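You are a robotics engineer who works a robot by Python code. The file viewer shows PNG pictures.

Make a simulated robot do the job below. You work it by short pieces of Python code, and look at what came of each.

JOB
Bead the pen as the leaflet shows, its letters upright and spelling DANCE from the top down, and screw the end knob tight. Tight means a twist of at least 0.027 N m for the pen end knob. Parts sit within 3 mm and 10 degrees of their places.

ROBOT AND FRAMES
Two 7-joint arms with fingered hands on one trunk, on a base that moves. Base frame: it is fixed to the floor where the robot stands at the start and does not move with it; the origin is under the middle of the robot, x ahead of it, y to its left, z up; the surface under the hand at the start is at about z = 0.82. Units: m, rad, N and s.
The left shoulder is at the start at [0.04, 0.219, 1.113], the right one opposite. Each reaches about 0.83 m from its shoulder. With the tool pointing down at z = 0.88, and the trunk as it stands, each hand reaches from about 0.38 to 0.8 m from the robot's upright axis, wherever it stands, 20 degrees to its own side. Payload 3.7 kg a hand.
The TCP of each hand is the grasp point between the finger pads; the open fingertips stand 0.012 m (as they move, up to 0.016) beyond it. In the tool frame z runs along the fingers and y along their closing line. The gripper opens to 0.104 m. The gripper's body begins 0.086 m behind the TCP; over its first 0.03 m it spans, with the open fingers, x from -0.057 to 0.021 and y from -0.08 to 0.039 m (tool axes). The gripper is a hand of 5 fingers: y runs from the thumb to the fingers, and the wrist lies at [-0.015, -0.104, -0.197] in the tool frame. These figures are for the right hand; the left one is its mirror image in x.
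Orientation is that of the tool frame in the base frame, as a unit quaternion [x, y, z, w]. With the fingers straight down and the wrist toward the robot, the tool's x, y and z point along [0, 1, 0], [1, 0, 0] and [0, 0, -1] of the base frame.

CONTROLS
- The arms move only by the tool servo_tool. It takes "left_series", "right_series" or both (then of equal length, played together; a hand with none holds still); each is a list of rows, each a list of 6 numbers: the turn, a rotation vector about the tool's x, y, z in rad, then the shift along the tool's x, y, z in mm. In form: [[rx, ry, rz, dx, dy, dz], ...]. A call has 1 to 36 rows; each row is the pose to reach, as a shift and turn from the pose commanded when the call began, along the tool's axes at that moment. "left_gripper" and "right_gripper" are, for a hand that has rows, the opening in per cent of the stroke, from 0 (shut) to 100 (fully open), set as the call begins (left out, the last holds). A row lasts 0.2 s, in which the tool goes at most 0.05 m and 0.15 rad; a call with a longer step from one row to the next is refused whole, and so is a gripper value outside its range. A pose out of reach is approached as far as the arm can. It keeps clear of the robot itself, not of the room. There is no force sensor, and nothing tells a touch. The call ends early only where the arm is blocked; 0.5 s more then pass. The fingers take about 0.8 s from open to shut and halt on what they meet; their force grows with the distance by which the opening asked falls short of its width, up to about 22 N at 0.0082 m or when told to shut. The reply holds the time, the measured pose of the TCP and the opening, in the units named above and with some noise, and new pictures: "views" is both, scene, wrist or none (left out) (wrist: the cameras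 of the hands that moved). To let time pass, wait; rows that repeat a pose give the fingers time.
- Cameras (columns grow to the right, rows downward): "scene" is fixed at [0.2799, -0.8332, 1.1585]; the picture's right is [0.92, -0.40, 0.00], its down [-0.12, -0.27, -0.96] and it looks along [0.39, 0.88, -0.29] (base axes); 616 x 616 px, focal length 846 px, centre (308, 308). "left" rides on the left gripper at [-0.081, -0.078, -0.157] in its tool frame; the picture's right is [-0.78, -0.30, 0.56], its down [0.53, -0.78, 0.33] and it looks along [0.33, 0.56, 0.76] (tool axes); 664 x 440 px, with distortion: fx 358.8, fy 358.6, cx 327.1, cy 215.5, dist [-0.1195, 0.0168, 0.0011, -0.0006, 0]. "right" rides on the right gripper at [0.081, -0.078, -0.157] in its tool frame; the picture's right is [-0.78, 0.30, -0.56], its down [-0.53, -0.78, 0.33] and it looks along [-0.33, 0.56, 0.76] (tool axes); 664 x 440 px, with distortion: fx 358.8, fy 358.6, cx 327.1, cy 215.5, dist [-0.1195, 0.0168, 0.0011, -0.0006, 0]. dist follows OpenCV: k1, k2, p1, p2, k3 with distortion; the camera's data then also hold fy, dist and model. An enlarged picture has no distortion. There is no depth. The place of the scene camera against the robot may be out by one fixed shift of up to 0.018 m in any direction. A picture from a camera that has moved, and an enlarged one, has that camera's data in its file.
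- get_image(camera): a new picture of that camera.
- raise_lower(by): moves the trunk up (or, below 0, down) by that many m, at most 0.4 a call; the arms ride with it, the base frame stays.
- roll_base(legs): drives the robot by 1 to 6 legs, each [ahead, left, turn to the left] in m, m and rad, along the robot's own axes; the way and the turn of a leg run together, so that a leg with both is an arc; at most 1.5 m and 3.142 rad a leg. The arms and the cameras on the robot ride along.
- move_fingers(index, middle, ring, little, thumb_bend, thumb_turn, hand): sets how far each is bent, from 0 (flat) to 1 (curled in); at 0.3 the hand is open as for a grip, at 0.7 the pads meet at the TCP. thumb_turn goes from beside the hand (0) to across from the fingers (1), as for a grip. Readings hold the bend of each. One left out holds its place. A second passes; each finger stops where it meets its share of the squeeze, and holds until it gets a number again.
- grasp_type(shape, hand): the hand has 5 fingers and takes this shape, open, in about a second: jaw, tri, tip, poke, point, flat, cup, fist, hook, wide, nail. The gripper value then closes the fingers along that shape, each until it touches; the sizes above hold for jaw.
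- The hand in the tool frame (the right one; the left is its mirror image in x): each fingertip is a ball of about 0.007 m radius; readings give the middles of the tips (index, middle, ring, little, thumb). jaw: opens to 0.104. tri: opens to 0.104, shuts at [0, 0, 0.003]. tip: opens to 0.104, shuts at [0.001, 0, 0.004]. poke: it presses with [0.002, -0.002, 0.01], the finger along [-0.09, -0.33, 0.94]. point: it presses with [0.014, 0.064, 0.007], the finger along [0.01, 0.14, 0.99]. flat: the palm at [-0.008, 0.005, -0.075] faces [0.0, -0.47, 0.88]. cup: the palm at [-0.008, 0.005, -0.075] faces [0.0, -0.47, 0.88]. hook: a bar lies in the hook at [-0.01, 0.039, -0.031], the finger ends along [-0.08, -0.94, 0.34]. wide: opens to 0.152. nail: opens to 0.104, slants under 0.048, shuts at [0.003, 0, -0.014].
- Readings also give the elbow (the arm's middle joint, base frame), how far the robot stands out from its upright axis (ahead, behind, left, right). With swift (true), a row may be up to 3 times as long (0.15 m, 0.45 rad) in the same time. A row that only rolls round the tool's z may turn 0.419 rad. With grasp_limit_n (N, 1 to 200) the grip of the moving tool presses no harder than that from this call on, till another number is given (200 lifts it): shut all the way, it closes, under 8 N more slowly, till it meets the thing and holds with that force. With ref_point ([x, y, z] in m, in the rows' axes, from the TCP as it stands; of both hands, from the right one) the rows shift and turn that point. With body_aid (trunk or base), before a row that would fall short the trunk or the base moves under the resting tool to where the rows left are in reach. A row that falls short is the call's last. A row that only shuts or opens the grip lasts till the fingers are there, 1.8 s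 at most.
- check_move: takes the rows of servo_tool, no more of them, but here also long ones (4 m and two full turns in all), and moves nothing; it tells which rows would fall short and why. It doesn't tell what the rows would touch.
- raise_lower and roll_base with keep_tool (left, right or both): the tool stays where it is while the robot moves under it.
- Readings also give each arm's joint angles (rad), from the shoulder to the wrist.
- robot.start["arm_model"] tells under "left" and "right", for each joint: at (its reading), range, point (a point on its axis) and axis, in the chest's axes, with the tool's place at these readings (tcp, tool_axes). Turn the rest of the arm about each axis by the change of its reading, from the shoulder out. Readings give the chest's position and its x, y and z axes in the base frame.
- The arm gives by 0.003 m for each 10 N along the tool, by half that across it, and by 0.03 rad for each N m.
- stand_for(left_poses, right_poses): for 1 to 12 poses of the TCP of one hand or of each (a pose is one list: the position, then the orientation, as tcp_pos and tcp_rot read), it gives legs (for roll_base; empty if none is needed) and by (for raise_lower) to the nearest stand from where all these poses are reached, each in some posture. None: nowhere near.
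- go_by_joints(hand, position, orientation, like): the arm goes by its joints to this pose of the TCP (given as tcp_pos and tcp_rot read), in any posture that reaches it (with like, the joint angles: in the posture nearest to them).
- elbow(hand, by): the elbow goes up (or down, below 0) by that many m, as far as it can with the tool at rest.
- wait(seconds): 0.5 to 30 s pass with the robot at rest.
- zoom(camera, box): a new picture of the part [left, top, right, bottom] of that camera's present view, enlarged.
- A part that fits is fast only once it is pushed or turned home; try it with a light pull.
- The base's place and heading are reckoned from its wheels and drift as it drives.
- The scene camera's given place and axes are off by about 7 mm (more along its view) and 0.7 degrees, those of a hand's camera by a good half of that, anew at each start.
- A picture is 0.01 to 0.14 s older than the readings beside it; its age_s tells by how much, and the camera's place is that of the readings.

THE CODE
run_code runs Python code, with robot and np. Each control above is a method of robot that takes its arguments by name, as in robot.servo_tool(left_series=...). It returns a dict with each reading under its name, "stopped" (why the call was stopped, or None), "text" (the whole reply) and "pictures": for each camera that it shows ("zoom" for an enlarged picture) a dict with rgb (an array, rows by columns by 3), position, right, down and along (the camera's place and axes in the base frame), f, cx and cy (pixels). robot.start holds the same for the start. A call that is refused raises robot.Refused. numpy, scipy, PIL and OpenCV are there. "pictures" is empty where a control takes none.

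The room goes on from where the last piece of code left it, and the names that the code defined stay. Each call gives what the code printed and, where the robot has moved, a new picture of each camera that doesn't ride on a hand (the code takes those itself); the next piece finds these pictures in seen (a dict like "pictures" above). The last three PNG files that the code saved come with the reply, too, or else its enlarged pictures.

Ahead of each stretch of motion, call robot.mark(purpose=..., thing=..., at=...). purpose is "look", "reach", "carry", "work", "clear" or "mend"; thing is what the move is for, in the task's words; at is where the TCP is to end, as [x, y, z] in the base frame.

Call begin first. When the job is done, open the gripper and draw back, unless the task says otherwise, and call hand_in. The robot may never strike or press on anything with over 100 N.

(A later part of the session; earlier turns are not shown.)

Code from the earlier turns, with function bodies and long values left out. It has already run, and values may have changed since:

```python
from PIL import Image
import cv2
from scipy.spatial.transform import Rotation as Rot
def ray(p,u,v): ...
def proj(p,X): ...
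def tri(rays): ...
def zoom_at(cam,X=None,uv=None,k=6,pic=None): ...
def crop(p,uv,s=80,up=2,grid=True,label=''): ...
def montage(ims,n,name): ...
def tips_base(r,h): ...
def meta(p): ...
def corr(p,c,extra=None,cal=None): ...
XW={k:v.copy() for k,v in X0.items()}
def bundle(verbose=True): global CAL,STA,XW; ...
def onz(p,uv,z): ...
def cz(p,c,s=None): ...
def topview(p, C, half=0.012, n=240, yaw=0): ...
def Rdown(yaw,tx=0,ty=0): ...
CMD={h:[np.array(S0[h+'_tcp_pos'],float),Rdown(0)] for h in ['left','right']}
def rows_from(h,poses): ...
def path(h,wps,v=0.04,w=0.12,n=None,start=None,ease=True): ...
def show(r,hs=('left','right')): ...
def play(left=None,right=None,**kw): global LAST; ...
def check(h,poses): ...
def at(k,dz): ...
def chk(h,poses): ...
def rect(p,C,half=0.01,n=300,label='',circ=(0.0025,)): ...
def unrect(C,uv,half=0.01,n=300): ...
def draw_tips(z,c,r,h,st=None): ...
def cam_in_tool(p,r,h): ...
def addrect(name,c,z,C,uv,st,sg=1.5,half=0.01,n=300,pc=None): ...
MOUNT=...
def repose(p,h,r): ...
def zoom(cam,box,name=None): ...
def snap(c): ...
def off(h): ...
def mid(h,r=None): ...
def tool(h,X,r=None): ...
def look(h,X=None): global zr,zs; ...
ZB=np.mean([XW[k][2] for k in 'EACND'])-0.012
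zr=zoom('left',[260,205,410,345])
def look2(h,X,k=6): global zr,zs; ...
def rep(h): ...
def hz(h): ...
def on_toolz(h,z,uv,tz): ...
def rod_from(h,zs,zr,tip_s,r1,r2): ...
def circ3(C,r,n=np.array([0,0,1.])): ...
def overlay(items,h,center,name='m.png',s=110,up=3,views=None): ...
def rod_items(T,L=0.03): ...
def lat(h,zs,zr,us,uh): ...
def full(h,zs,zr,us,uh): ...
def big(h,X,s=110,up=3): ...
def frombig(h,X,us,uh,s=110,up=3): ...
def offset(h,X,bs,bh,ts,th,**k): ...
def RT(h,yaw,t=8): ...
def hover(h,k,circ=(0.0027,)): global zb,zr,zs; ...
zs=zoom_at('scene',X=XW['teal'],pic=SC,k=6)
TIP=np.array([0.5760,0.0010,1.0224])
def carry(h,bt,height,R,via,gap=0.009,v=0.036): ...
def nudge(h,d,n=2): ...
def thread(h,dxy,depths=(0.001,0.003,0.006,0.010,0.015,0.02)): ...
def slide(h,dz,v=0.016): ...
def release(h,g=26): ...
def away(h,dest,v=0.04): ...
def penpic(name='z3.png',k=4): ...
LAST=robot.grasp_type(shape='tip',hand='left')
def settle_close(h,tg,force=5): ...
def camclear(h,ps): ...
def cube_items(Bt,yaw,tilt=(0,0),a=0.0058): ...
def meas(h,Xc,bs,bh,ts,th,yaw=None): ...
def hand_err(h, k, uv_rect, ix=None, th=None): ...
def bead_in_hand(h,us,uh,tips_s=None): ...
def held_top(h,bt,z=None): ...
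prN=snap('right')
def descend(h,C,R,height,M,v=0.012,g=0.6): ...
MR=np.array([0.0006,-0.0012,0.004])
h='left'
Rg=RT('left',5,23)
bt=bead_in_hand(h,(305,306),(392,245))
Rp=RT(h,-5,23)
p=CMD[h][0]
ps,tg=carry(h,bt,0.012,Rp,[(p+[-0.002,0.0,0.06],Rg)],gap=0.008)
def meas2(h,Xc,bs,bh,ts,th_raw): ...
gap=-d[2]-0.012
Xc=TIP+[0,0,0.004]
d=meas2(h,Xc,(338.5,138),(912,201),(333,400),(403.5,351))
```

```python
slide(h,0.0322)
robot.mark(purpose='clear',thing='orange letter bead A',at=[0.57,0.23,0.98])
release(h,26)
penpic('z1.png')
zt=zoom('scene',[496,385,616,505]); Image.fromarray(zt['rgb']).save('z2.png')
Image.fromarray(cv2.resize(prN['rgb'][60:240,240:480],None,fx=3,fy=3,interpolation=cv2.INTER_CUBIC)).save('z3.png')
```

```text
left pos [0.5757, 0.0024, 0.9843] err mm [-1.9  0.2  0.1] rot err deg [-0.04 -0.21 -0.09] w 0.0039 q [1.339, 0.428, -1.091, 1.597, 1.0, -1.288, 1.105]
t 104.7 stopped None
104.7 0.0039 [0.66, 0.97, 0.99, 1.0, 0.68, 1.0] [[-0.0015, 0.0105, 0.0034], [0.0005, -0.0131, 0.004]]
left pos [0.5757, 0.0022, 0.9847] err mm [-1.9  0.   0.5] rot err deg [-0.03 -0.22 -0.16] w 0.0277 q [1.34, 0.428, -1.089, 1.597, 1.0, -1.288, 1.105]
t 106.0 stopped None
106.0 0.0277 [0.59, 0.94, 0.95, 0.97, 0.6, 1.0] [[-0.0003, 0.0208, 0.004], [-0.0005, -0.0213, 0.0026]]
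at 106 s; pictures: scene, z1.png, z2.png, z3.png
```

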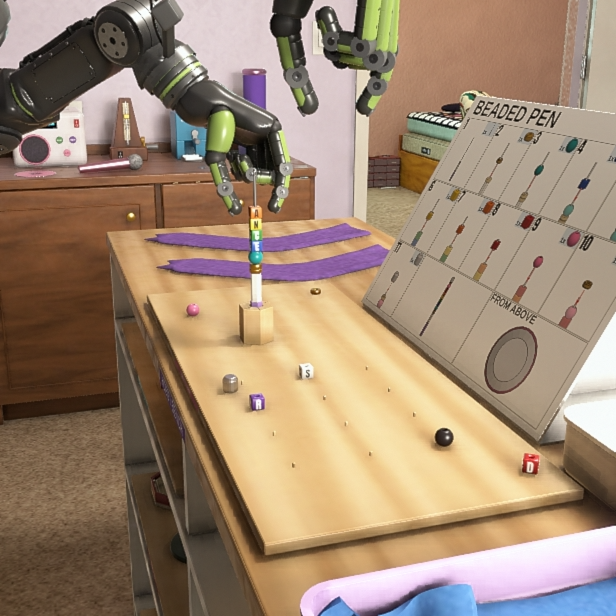

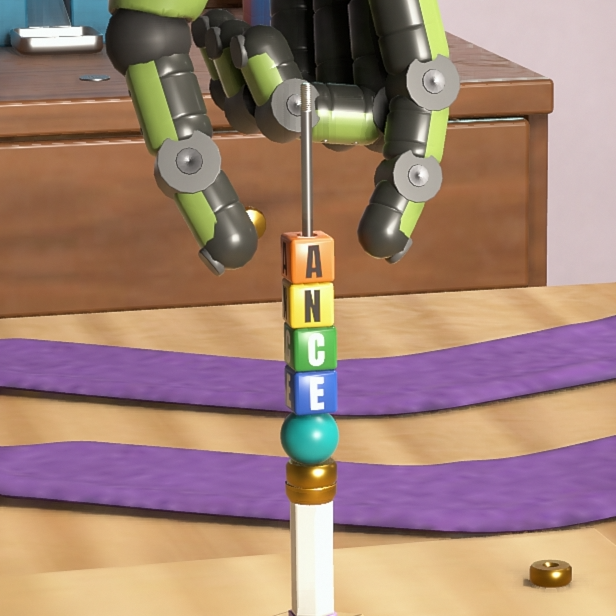

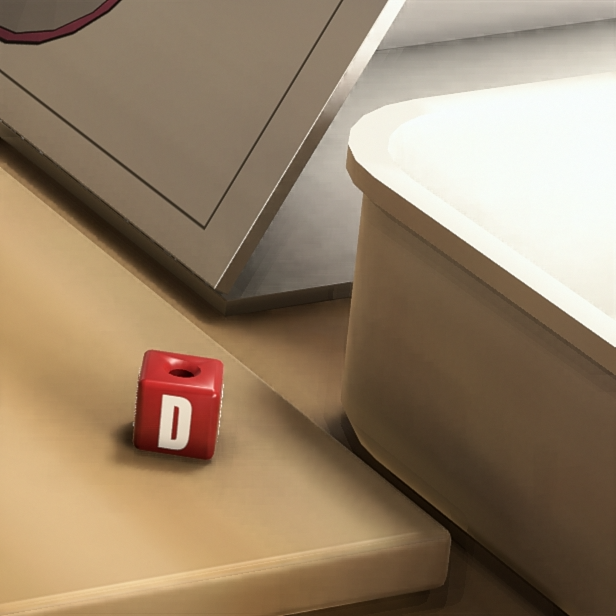

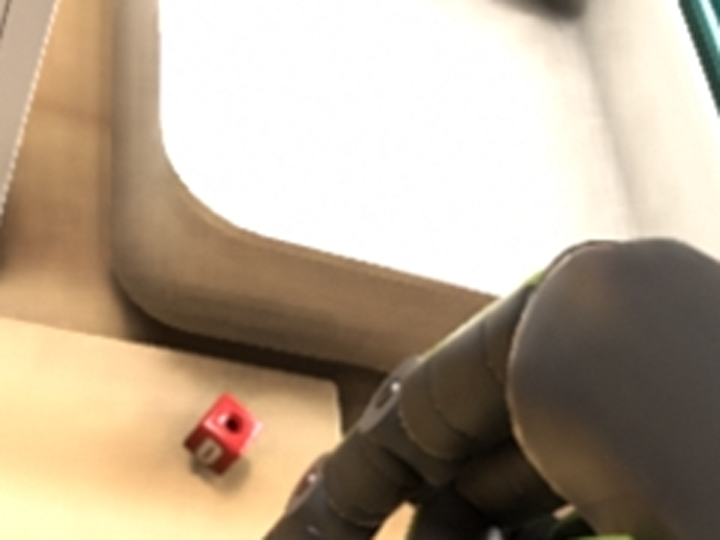

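```python
qn=corr(prN,'right'); qt=corr(zt,'scene')
f=lambda u,v:(240+u/3,60+v/3)
o,d1=ray(qn,*f(250,230)); _,d2=ray(qn,*f(495,295)); n=np.cross(d1,d2)
rim=[]
for uv in [(385,185),(500,262),(614,345)]:
    os,ds=ray(qt,*uv); rim.append(os+ds*((o-os)@n)/(ds@n))
print(np.round(rim,4)); zr_=np.mean(rim,0)[2]
print([onz(qn,f(*uv),zr_).round(3) for uv in [(160,100),(175,175),(210,212),(250,230),(495,295)]])
print('board corner',onz(qt,(450,537),ZB), onz(qn,f(335,380),ZB))
print('leaflet edge',[tri([ray(qt,222,290),ray(qn,236,149)])])
for yaw,t in [(-41,8),(-41,0),(49,8),(49,0),(30,0),(-131,0),(-110,0),(-60,0)]:
    Rr=RT('right',yaw,t); print(yaw,t,end=' '); chk('right',[(at('D',0.06),Rr),(at('D',0),Rr)])
```

```text
[[ 0.7041 -0.3641  0.8676]
 [ 0.6988 -0.3951  0.8697]
 [ 0.6966 -0.4207  0.8689]]
[array([ 0.736, -0.346,  0.869]), array([ 0.715, -0.347,  0.869]), array([ 0.706, -0.354,  0.869]), array([ 0.703, -0.363,  0.869]), array([ 0.696, -0.429,  0.869])]
board corner [ 0.68634949 -0.40444064  0.831983  ] [ 0.68908575 -0.40292994  0.831983  ]
leaflet edge [(array([ 0.71556198, -0.31638544,  0.8253383 ]), [np.float64(0.00015420971693811905), np.float64(0.00015420971693822899)])]
-41 8 right every row is in reach
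-41 0 right every row is in reach
49 8 right right hand would fall short: row 1, 2 (row 1: joint 7 at its end (1 is at the shoulder); short by 0.121 m and 0.593 rad; no clear posture reaches the last pose from here; it does with the base 0.1 m ahead and 0.0 to the left; it does with the tool turned by [0.035, -0.524, -0.052] rad about the base axes; with body_aid the robot
49 0 right right hand would fall short: row 1, 2 (row 1: joint 7 at its end (1 is at the shoulder); short by 0.116 m and 0.576 rad; no clear posture reaches the last pose from here; it does with the base 0.1 m ahead and 0.0 to the left; it does with the tool turned by [0.035, -0.524, 0.0] rad about the base axes; with body_aid the robot lo
30 0 right right hand would fall short: row 1, 2 (row 1: joint 7 at its end (1 is at the shoulder); short by 0.079 m and 0.297 rad; another posture of the arm reaches the last pose; with body_aid the robot looks for a place from which the rows are in reach)
-131 0 right right hand would fall short: row 1, 2 (row 1: the arm is stretched; short by 0.056 m and 0.384 rad; no clear posture reaches the last pose from here; it does with the base 0.2 m ahead and 0.0 to the left; with body_aid the robot looks for a place from which the rows are in reach)
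-110 0 right right hand would fall short: row 1, 2 (row 1: the arm is stretched; short by 0.032 m and 0.192 rad; no clear posture reaches the last pose from here; it does with the base 0.1 m ahead and 0.0 to the left; it does with the tool turned by [0.227, -0.471, 0.0] rad about the base axes; with body_aid the robot looks for a place from 
-60 0 right every row is in reach
at 106 s; pictures: scene
```

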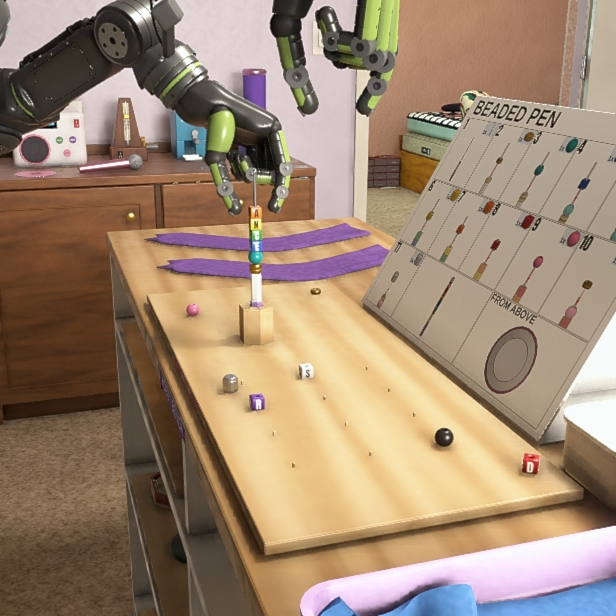

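```python
robot.mark(purpose='reach',thing='red letter bead D',at=[0.668,-0.365,0.885])
WAIT_L=(np.array([0.56,0.22,0.97]),RT('left',-28))
pl=away('left',WAIT_L)
h='right'; Rg=RT(h,-44,15)
tg=np.r_[XW['D'][:2],ZB+0.05]-Rg.apply(MR)+[-0.004,0,0]
pr=path(h,[(tg+[-0.012,0.008,0.04],Rg),(tg,Rg)],v=0.04)
chk('left',pl); chk('right',pr); print(len(pl),len(pr))
r=play(left=pl,right=pr,right_gripper=22); rep(h)
hover(h,'D')
```

```text
left every row is in reach
right every row is in reach
7 8
left pos [0.558, 0.2208, 0.9716] err mm [-2.   0.8  1.6] rot err deg [0.18 0.14 0.01] w 0.0279 q [1.309, 0.883, -1.004, 1.593, 1.428, -1.274, 0.188]
right pos [0.6632, -0.3657, 0.8867] err mm [-0.6  1.1  1. ] rot err deg [-0.27  0.03  0.03] w 0.022 q [1.401, 0.834, -1.408, 1.258, -2.248, 1.138, -1.749]
t 108.7 stopped None
108.7 0.022 [0.6, 0.93, 0.95, 0.96, 0.61, 1.0] [[0.0, 0.0188, 0.0044], [0.0005, -0.0193, 0.003]]
right 0 [438.1 217. ] 46.3
right 4 [182.8 170.7] 45.5
right 0 [325.1 146.5] 38.7
right 4 [259.6 340.8] 43.5
at 109 s; pictures: scene, z1.png, z2.png, m.png
```

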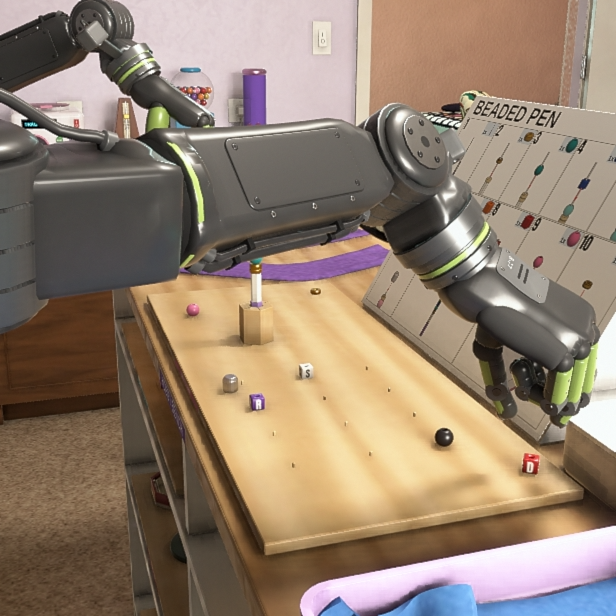

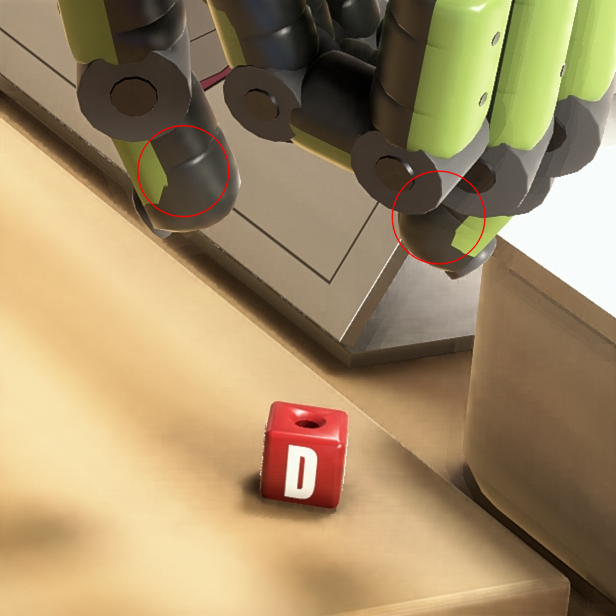

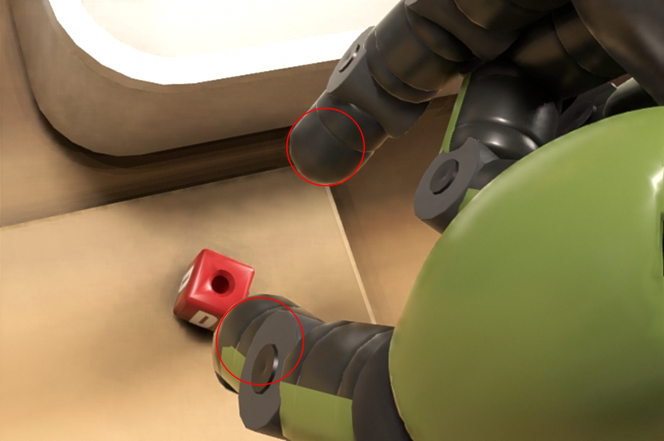

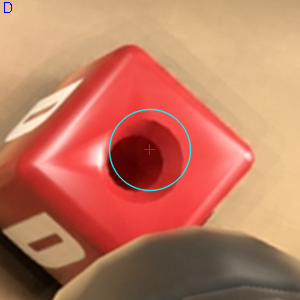

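```python
e=hand_err(h,'D',(142,158),(444,222),(188,180))
def on_toolx(h,z,uv,tx):
    o,d=ray(corr(z,h),*uv); R=Rot.from_quat(LAST[h+'_tcp_rot']).inv()
    o=R.apply(o-LAST[h+'_tcp_pos']); d=R.apply(d); return o+d*(tx-o[0])/d[0]
dip=on_toolx(h,zr,(352,57),0.009); print('DIP disc',dip)
Rg=RT(h,-43,15)
tgt=np.r_[(XW['D']-e)[:2],ZB+0.009]-Rg.apply(MR)
nrm=np.array([0.993,-0.11,0])
for nm,q in [('dip',dip),('pip',np.array([0.009,0.031,-0.04]))]:
    t=np.linspace(0,2*np.pi,36); pts=tgt+e+Rg.apply(q+0.0078*np.c_[0*t,np.cos(t),np.sin(t)])
    print(nm,'gap mm',((np.array([0.703,-0.363,0])-pts)@nrm).min()*1000,'z',pts[:,2].min())
    gapmin=((np.array([0.703,-0.363,0])-pts)@nrm).min()
    assert gapmin>0.003
tg=descend(h,XW['D']-e,Rg,0.009-e[2],MR)
look2(h,XW['D'])
```

```text
hand err mm [ 0.6 -0.8 -0.9] [ 0.  -0.2  0.1  0.4  0.2 -0.7  0.3 -0.4 -0.4]
DIP disc [ 0.009       0.02670595 -0.01208798]
dip gap mm 3.4072134458670025 z 0.8502912989849648
pip gap mm 4.277787763530799 z 0.8772522390297399
right pos [0.6667, -0.3671, 0.8451] err mm [-0.9 -0.4  0.7] rot err deg [ 0.19 -0.07 -0.27] w 0.022 q [1.333, 0.813, -1.422, 1.21, -2.276, 1.045, -1.73]
t 110.6 stopped None
miss mm [-0.5 -1.1 -0.5] in tool [-1.2  0.4  0.2] tips z over board [ 8.8 10.4]
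at 111 s; pictures: scene, z1.png, z2.png
```

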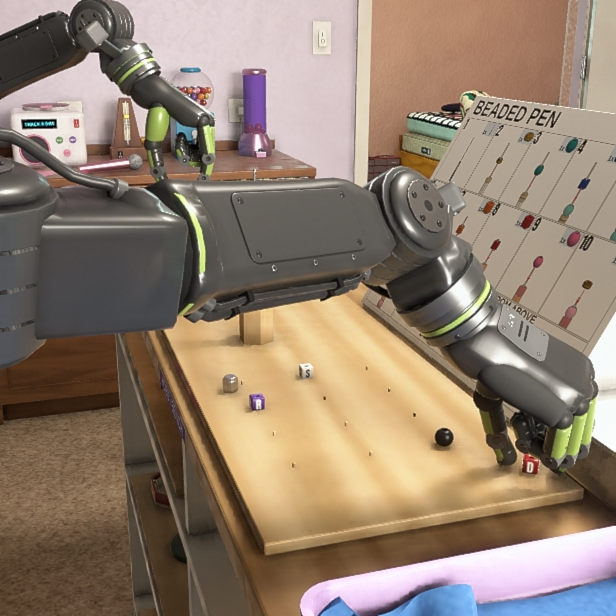

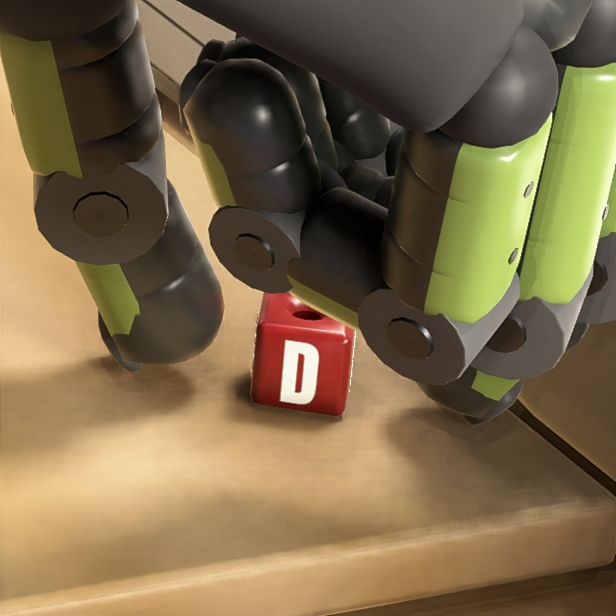

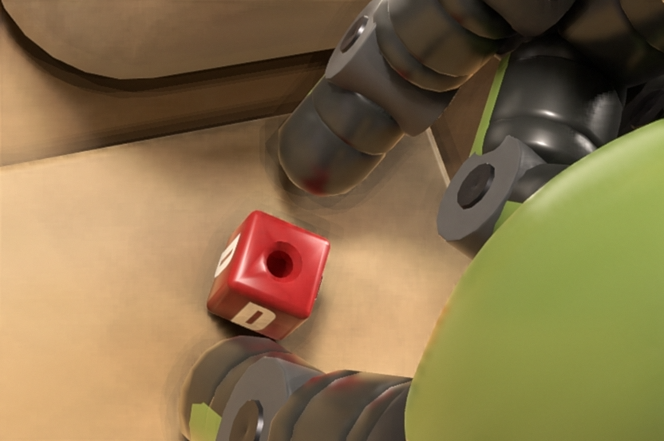

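```python
bead_in_hand(h,(310,311),(282,261))
r=play(right=[tuple(CMD[h])]*2,right_gripper=0,grasp_limit_n=5); rep(h)
look2(h,XW['D'])
```

```text
skew [0.0002 0.0002] mouth in tool [ 1.8 -0.7  1.6]
right pos [0.6667, -0.3671, 0.8449] err mm [-0.9 -0.4  0.5] rot err deg [ 0.19 -0.07 -0.27] w 0.006 q [1.333, 0.813, -1.422, 1.21, -2.276, 1.045, -1.731]
t 111.9 stopped None
111.9 0.006 [0.66, 0.96, 0.98, 0.99, 0.67, 1.0] [[0.0012, 0.0098, 0.0037], [-0.0009, -0.012, 0.003]]
at 112 s; pictures: scene, z1.png, z2.png
```

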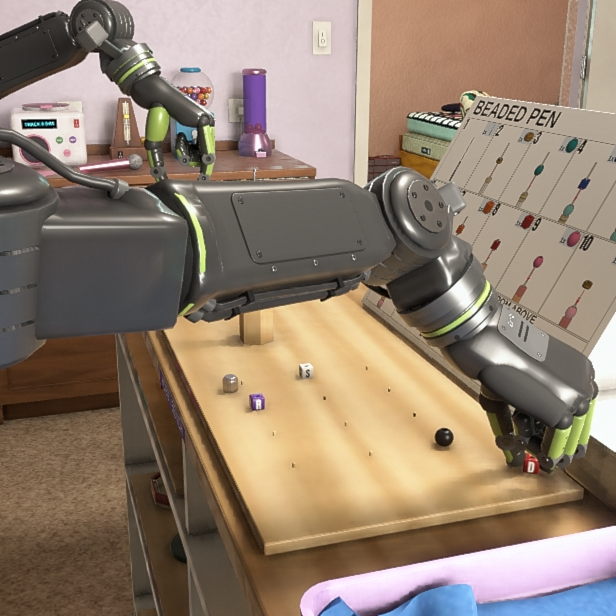

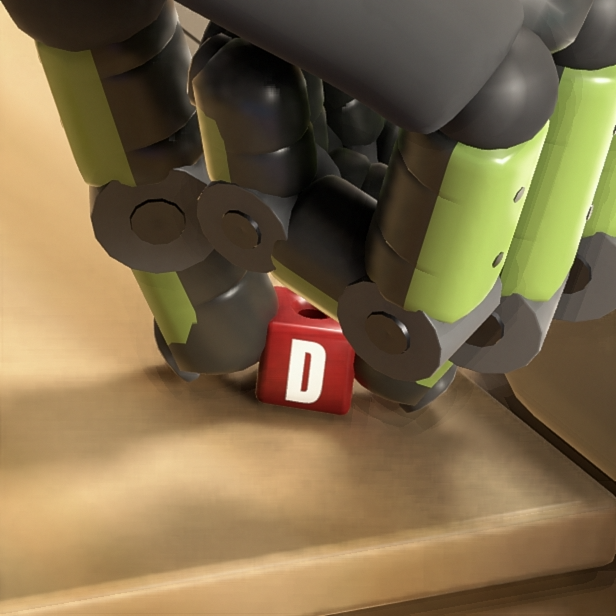

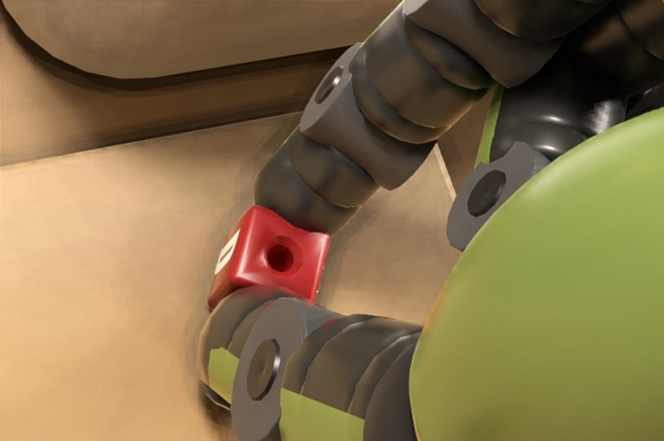

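```python
bt=bead_in_hand(h,(314,309),(282,257))
robot.mark(purpose='carry',thing='red letter bead D',at=[0.577,0.0,1.043])
Rp=RT(h,-7,15); p=CMD[h][0]
ps,tg=carry(h,bt,0.012,Rp,[(p+[-0.014,0.008,0.055],RT(h,-42,15))],gap=0.007)
chk(h,ps); print(len(ps),'cam clear',camclear(h,ps)); print(np.array([p for p,_ in ps]).round(3)[:6])
r=play(right=ps); rep(h)
look(h); Xc=TIP+[0,0,0.008]; big(h,Xc)
```

```text
skew [0.0003 0.0003] mouth in tool [ 2.1 -0.3  1.3]
right every row is in reach
17 cam clear 0.20991757520055063
[[ 0.664 -0.366  0.861]
 [ 0.659 -0.363  0.881]
 [ 0.653 -0.358  0.9  ]
 [ 0.648 -0.35   0.917]
 [ 0.642 -0.336  0.936]
 [ 0.636 -0.314  0.957]]
right pos [0.5751, -0.0009, 1.0428] err mm [-0.9  0.5  1.2] rot err deg [-0.19 -0.02 -0.2 ] w 0.0053 q [1.688, 0.354, -1.358, 1.536, -2.04, 1.435, -1.759]
t 116.3 stopped None
116.3 0.0053 [0.67, 0.99, 1.0, 1.0, 0.67, 1.0] [[0.0021, 0.0091, 0.0038], [0.001, -0.0138, 0.0031]]
at 116 s; pictures: scene, z1.png, z2.png, m.png
```

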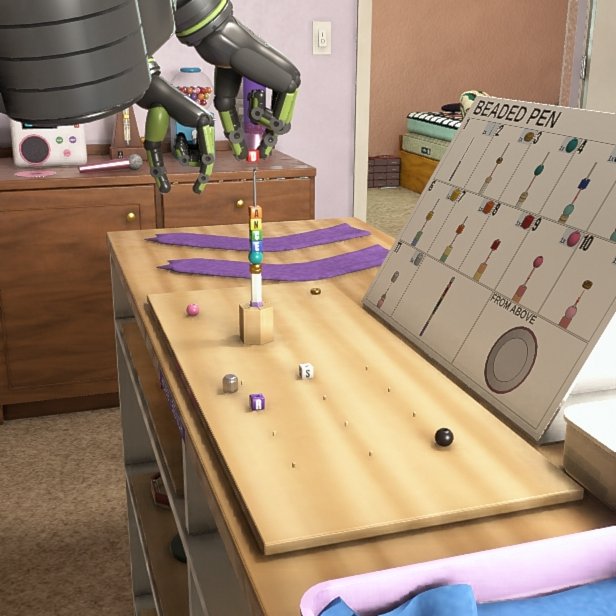

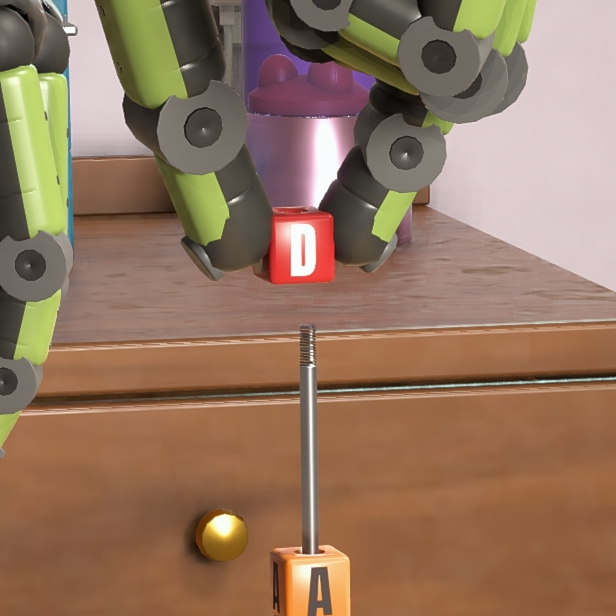

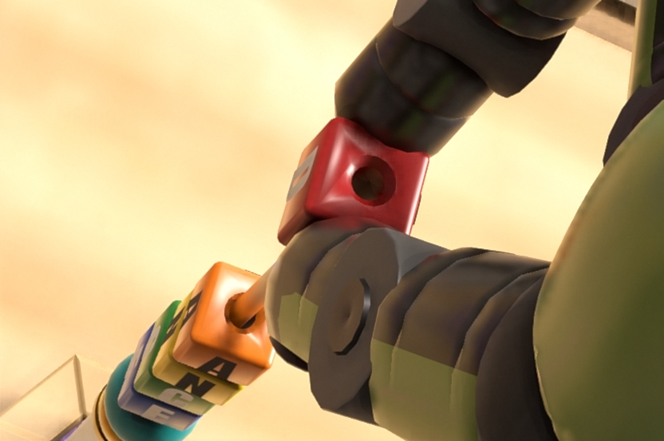

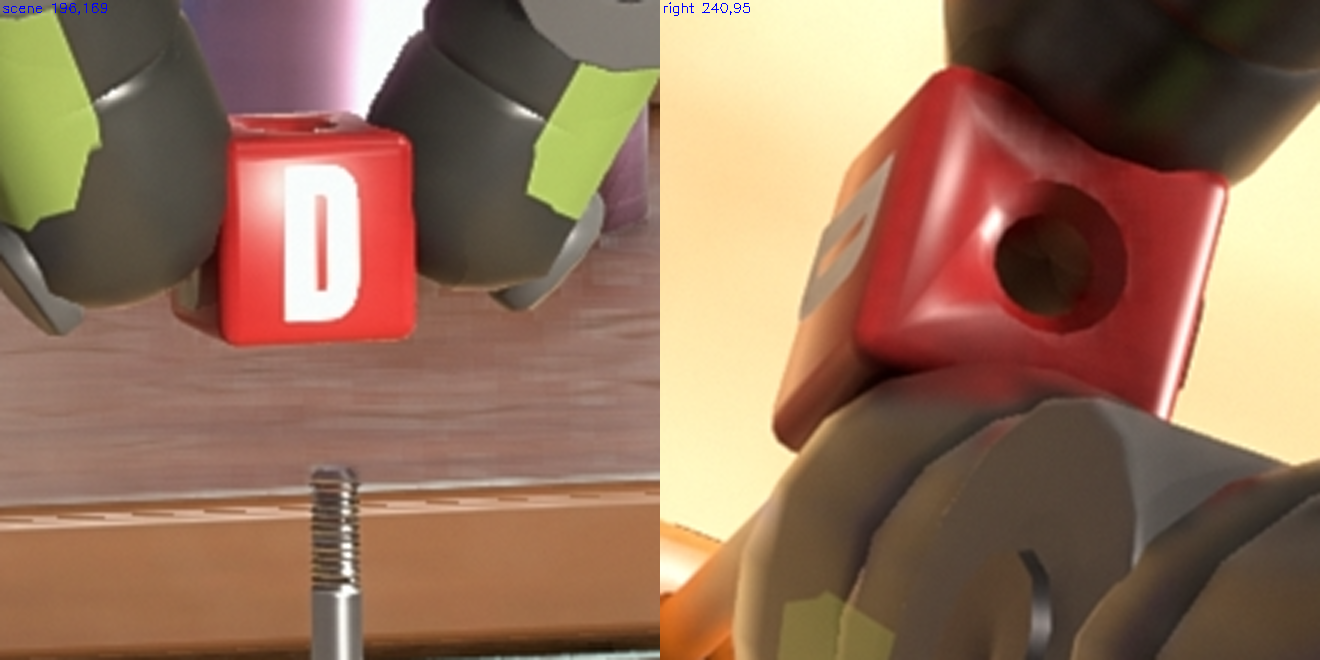

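```python
d=meas2(h,Xc,(293,123),(1056,258),(335,467),(241,310.5))
gap=-d[2]-0.012
nudge(h,[d[0]*0.95,d[1]*0.85,-(gap-0.003)])
look(h); Xc=TIP+[0,0,0.004]; big(h,Xc)
```

```text
bead [0.5743 0.0024 1.0423] rod [5.7610e-01 1.0000e-03 1.0225e+00] move mm [  1.81  -1.43 -19.84]
right pos [0.5775, -0.002, 1.0359] err mm [-0.3  0.6 -0.9] rot err deg [-0.34  0.15 -0.18] w 0.0053 q [1.679, 0.356, -1.363, 1.534, -2.046, 1.426, -1.761]
t 117.0 stopped None
moved [ 2.4 -1.1 -6.9] asked [ 1.7 -1.2 -4.8]
at 117 s; pictures: scene, z1.png, z2.png, m.png
```

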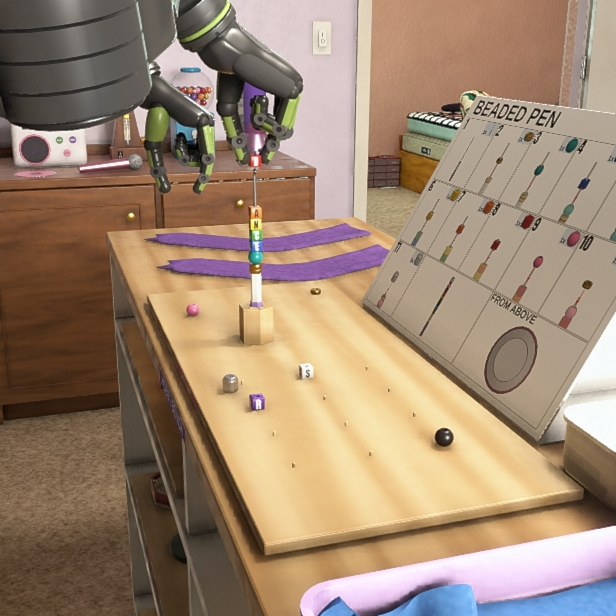

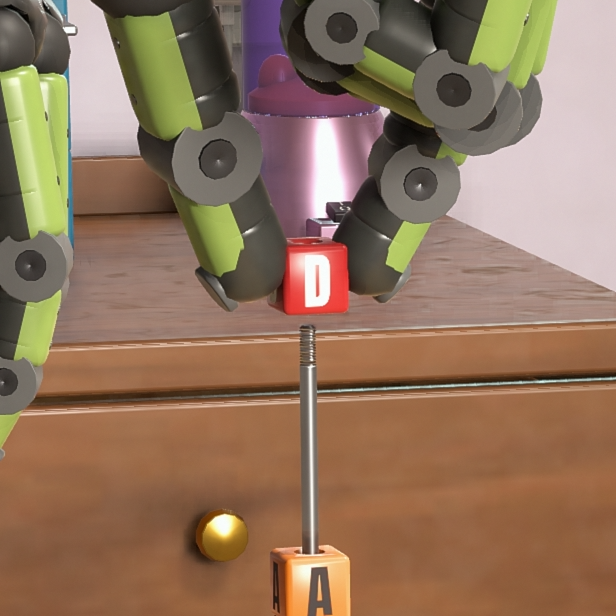

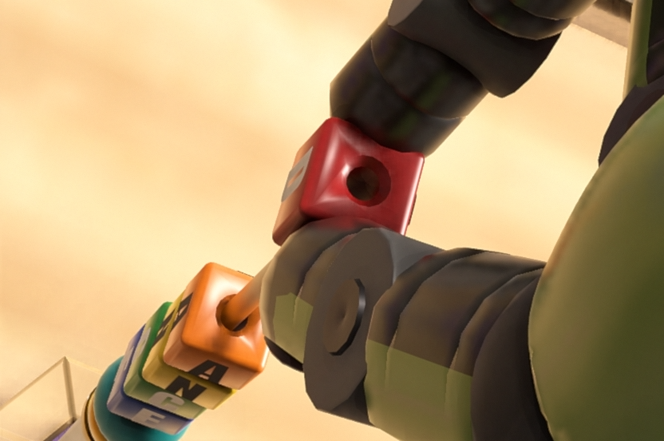

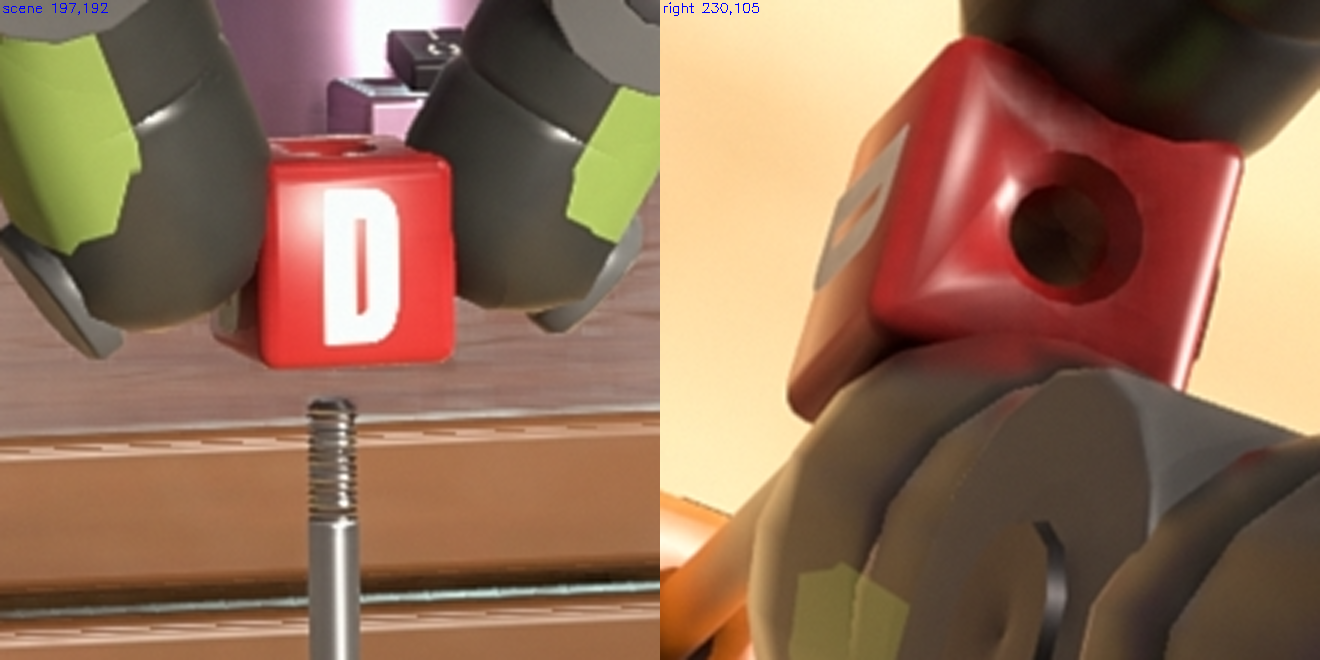

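```python
d=meas2(h,Xc,(333.5,146),(1071,228),(332,399),(233,313))
robot.mark(purpose='work',thing='red letter bead D onto the rod',at=[0.577,-0.002,0.996])
if np.linalg.norm(d[:2])<0.0016:
    thread(h,d*0.7,depths=(0.001,0.003,0.005,0.008,0.012,0.016,0.021))
    look(h)
```

```text
bead [0.5765 0.0014 1.037 ] rod [0.5762 0.0012 1.0224] move mm [ -0.38  -0.26 -14.64]
right pos [0.5763, -0.0015, 1.0169] err mm [-1.2  1.3  1.1] rot err deg [-0.26  0.04 -0.03] w 0.0032 q [1.646, 0.368, -1.382, 1.562, -2.079, 1.4, -1.737]
t 118.8 stopped None
118.8 0.0032 [0.65, 0.99, 1.0, 1.0, 0.67, 1.0] [[0.0011, 0.0099, 0.0047], [0.0013, -0.0123, 0.0034]]
moved [ -1.2   0.5 -19. ]
at 119 s; pictures: scene, z1.png, z2.png
```

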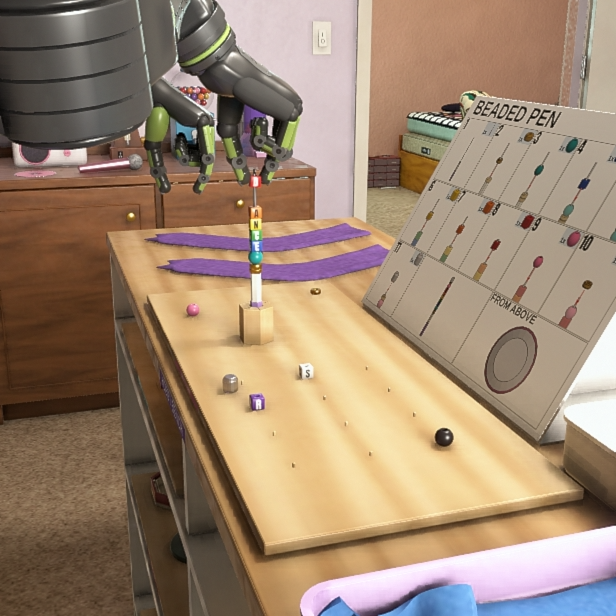

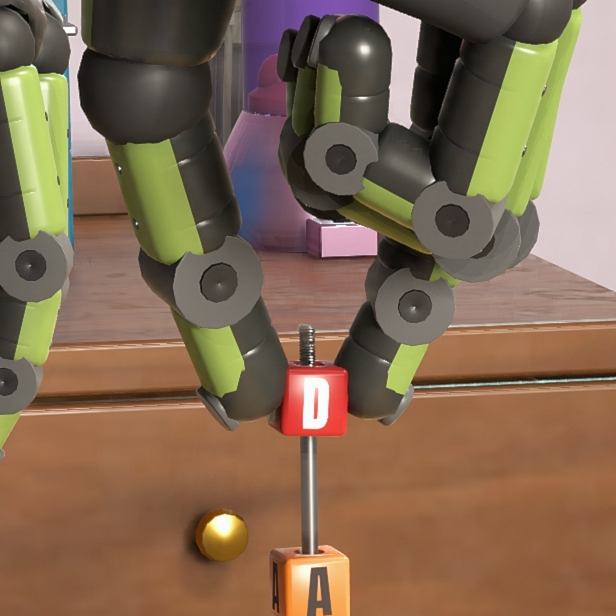

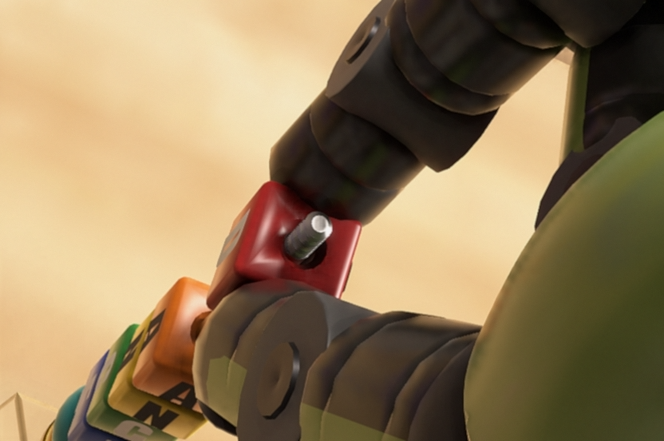

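```python
slide(h,0.0202)
robot.mark(purpose='clear',thing='red letter bead D',at=[0.51,-0.24,1.11])
release(h,25)
robot.mark(purpose='reach',thing='pink round bead',at=[0.536,0.111,0.873])
WAIT_R=(np.array([0.51,-0.24,1.11]),RT('right',-10,0))
pr=away('right',WAIT_R)
h='left'; Rg=RT(h,-28); ML=np.array([-0.0006,-0.0005,0.0038])
tg=np.r_[XW['pink'][:2],ZB+0.037]-Rg.apply(ML)
pl=[tuple(CMD['left'])]*1+path('left',[(tg,Rg)],v=0.03)
chk('left',pl); chk('right',pr); print(len(pl),len(pr),'cam clear',camclear('left',pl))
n=max(len(pl),len(pr)); a=pl+[pl[-1]]*n; b=pr+[pr[-1]]*n
print('cams apart',min(np.linalg.norm(a[i][0]+a[i][1].apply(MOUNT['left'][0])-b[i][0]-b[i][1].apply(MOUNT['right'][0])) for i in range(n)))
r=play(left=pl,right=pr); rep(h)
hover(h,'pink')
```

```text
right pos [0.5766, -0.0034, 0.9956] err mm [-0.9 -0.6  0. ] rot err deg [-0.26  0.04 -0.03] w 0.0032 q [1.613, 0.377, -1.403, 1.576, -2.11, 1.374, -1.719]
t 119.6 stopped None
119.6 0.0032 [0.65, 0.99, 1.0, 1.0, 0.67, 1.0] [[0.0011, 0.0099, 0.0047], [0.0013, -0.0123, 0.0034]]
right pos [0.5765, -0.0033, 0.9957] err mm [-1.  -0.5  0.1] rot err deg [-0.26  0.04 -0.03] w 0.027 q [1.613, 0.377, -1.403, 1.576, -2.11, 1.374, -1.719]
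t 121.1 stopped None
121.1 0.027 [0.59, 0.94, 0.95, 0.96, 0.59, 1.0] [[-0.0001, 0.0204, 0.0044], [-0.0009, -0.0227, 0.0033]]
left every row is in reach
right every row is in reach
7 8 cam clear 0.16676714213825952
cams apart 0.1854362378163613
left pos [0.5336, 0.112, 0.8748] err mm [-3.2  0.4  2.1] rot err deg [0.18 0.14 0.01] w 0.0279 q [1.138, 0.723, -1.121, 1.744, 1.108, -1.133, 0.497]
right pos [0.5103, -0.2393, 1.1109] err mm [0.3 0.7 0.9] rot err deg [-0.15  0.18  0.02] w 0.0244 q [1.866, 0.874, -1.306, 1.796, -1.852, 1.7, -2.122]
t 123.7 stopped None
123.7 0.0279 [0.59, 0.93, 0.95, 0.96, 0.6, 1.0] [[-0.0003, 0.0208, 0.004], [-0.0005, -0.0213, 0.0026]]
left 0 [387.4 262.1] 29.3
left 4 [213.2 251.1] 29.2
left 0 [342.5 127.6] 38.3
left 4 [414.4 341.9] 43.6
at 124 s; pictures: scene, z1.png, z2.png, m.png
```

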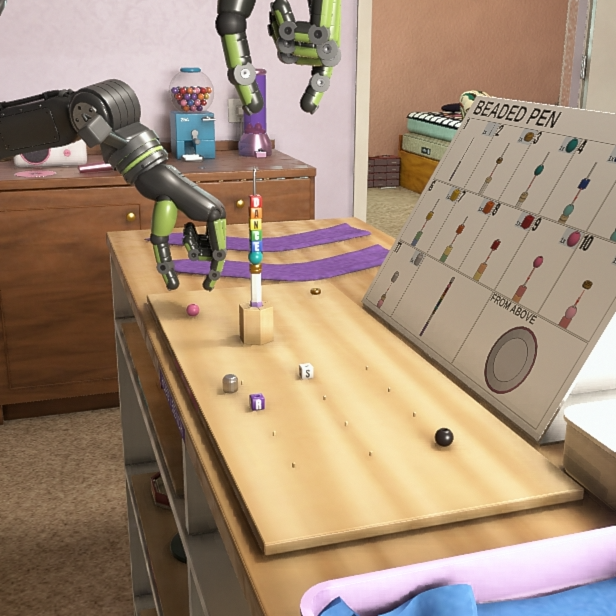

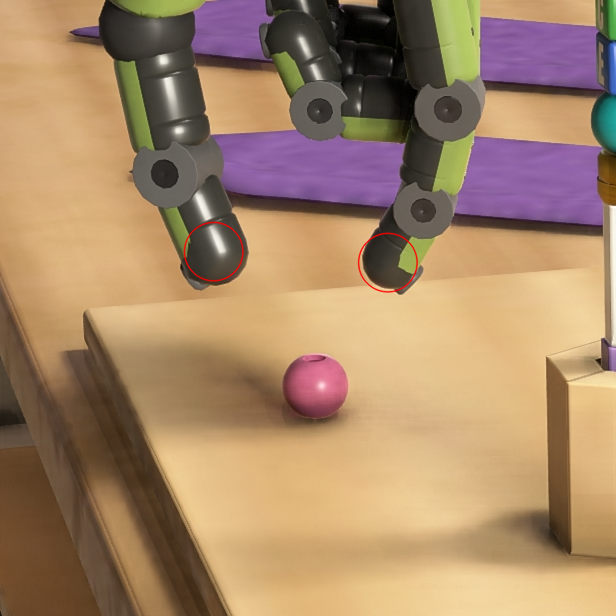

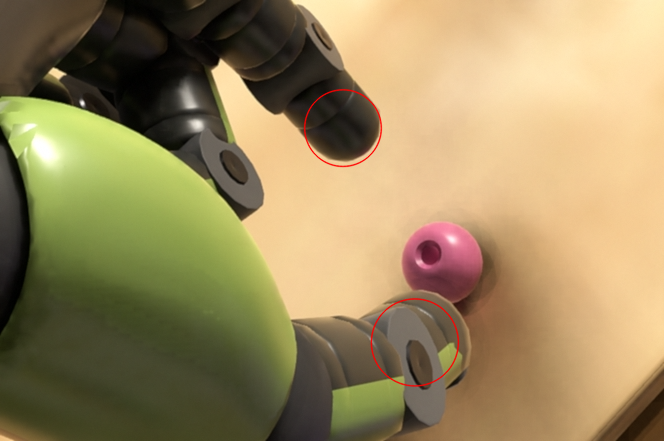

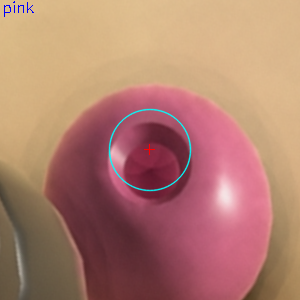

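```python
e=hand_err(h,'pink',(149,162),(391,260),(215,251))
tg=descend(h,XW['pink']-e,Rg,0.0088-e[2],ML)
look2(h,XW['pink'])
```

```text
hand err mm [ 0.7 -0.1  0.2] [-0.1 -0.  -0.2  0.2  0.3 -0.3  0.3 -0.   0.1]
left pos [0.5372, 0.1112, 0.8442] err mm [-0.8 -0.3  1.9] rot err deg [ 0.12  0.22 -0.15] w 0.0279 q [1.082, 0.714, -1.138, 1.716, 1.066, -1.073, 0.483]
t 124.6 stopped None
miss mm [ 1.1 -0.5 -0. ] in tool [0.1 1.2 0. ] tips z over board [8.2 9.4]
at 125 s; pictures: scene, z1.png, z2.png
```

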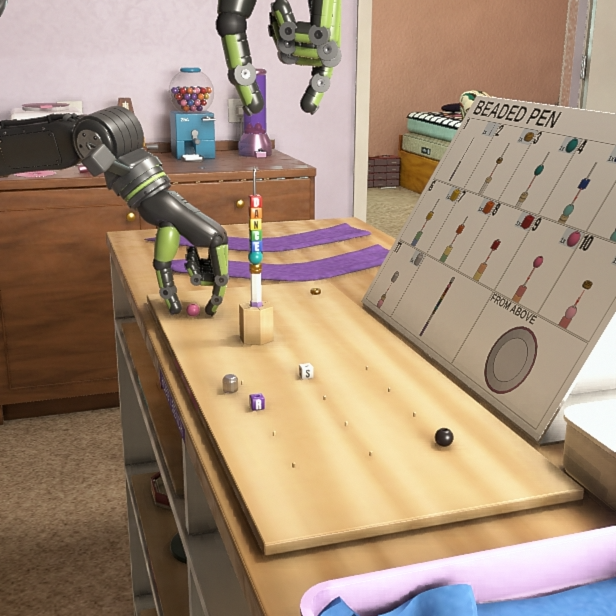

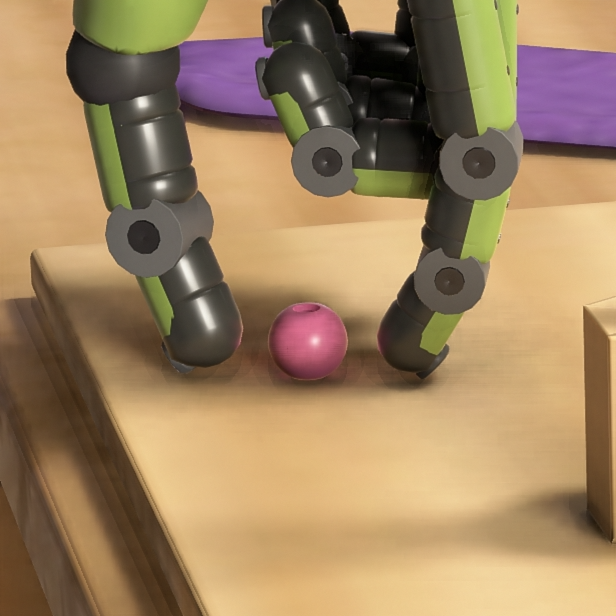

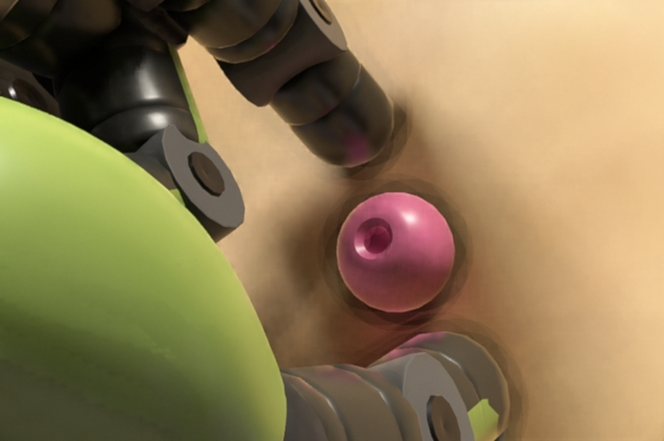

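```python
bead_in_hand(h,(308,341),(396,252)); bead_in_hand(h,(307,307),(374,238))
r=play(left=[tuple(CMD[h])]*2,left_gripper=0,grasp_limit_n=5); rep(h)
look2(h,XW['pink'])
```

```text
skew [0.0006 0.0006] mouth in tool [-1.  -0.7  4.9]
skew [0.0005 0.0005] mouth in tool [-2.1 -0.8 -2.3]
left pos [0.5368, 0.1115, 0.8443] err mm [-1.2  0.   2. ] rot err deg [ 0.18  0.12 -0.14] w 0.0096 q [1.082, 0.716, -1.138, 1.717, 1.065, -1.073, 0.483]
t 126.3 stopped None
126.3 0.0096 [0.64, 0.97, 0.99, 1.0, 0.67, 1.0] [[-0.0001, 0.0136, 0.0047], [-0.0004, -0.0126, 0.0028]]
at 126 s; pictures: scene, z1.png, z2.png
```

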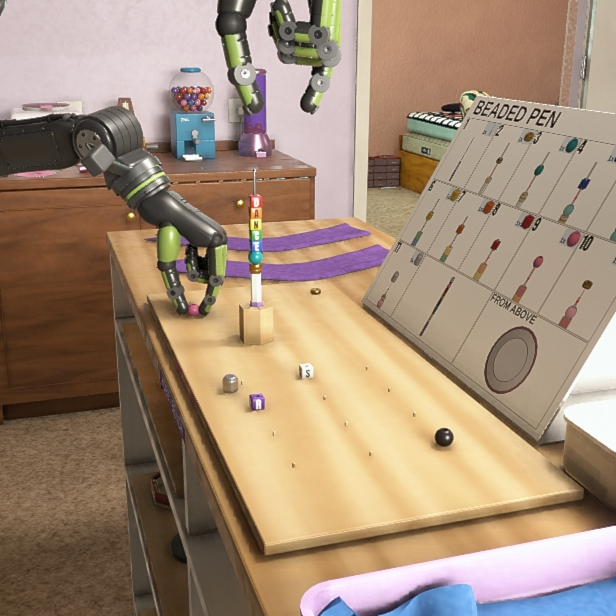

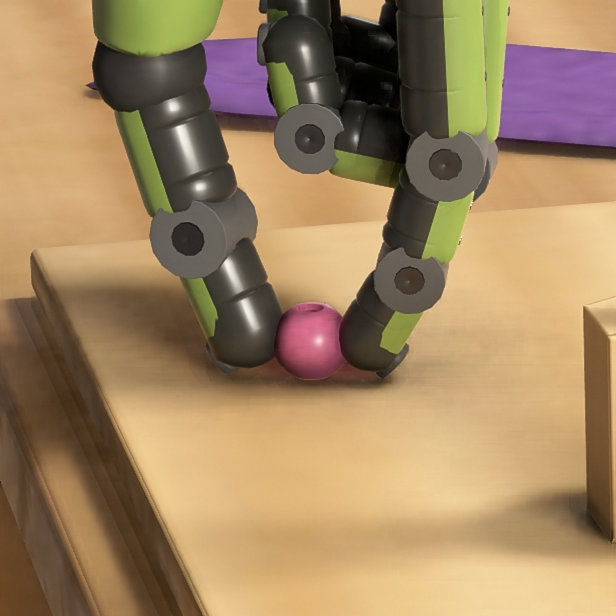

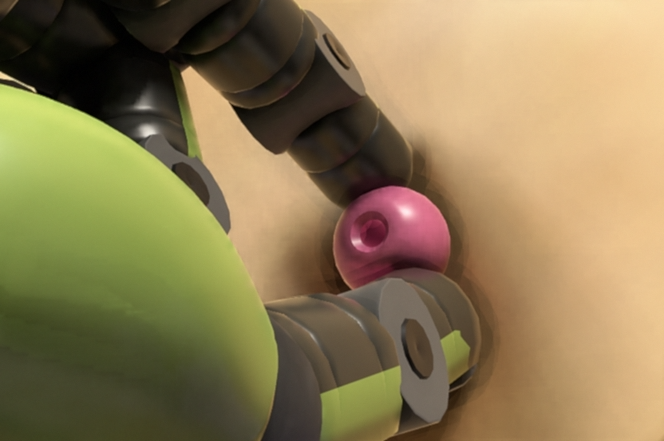

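```python
bt=bead_in_hand(h,(311,307),(370,232))
robot.mark(purpose='carry',thing='pink round bead',at=[0.577,0.002,1.042])
Rp=Rg; p=CMD[h][0]
ps,tg=carry(h,bt,0.0141,Rp,[(p+[0.002,-0.005,0.06],Rg)],gap=0.008,v=0.03)
chk(h,ps); print(len(ps),'cam clear',camclear(h,ps)); print(np.array([p for p,_ in ps]).round(3))
r=play(left=ps); rep(h)
look(h); Xc=TIP+[0,0,0.008]; big(h,Xc)
```

```text
skew [0.0005 0.0005] mouth in tool [-1.8  0.4 -2.1]
left every row is in reach
13 cam clear 0.16413203756914876
[[0.538 0.111 0.855]
 [0.539 0.11  0.872]
 [0.539 0.108 0.891]
 [0.541 0.105 0.914]
 [0.542 0.1   0.943]
 [0.545 0.093 0.976]
 [0.548 0.083 1.008]
 [0.552 0.072 1.034]
 [0.556 0.06  1.049]
 [0.56  0.048 1.054]
 [0.566 0.032 1.052]
 [0.572 0.016 1.047]
 [0.576 0.002 1.042]]
left pos [0.5758, 0.0014, 1.0432] err mm [-0.5 -1.1  1.5] rot err deg [ 0.04 -0.08  0.03] w 0.0095 q [1.538, 0.332, -1.093, 1.395, 1.227, -1.398, 0.552]
t 130.0 stopped None
130.0 0.0095 [0.64, 0.99, 1.0, 1.0, 0.67, 1.0] [[-0.0001, 0.0136, 0.0047], [-0.0004, -0.0126, 0.0028]]
at 130 s; pictures: scene, z1.png, z2.png, m.png
```

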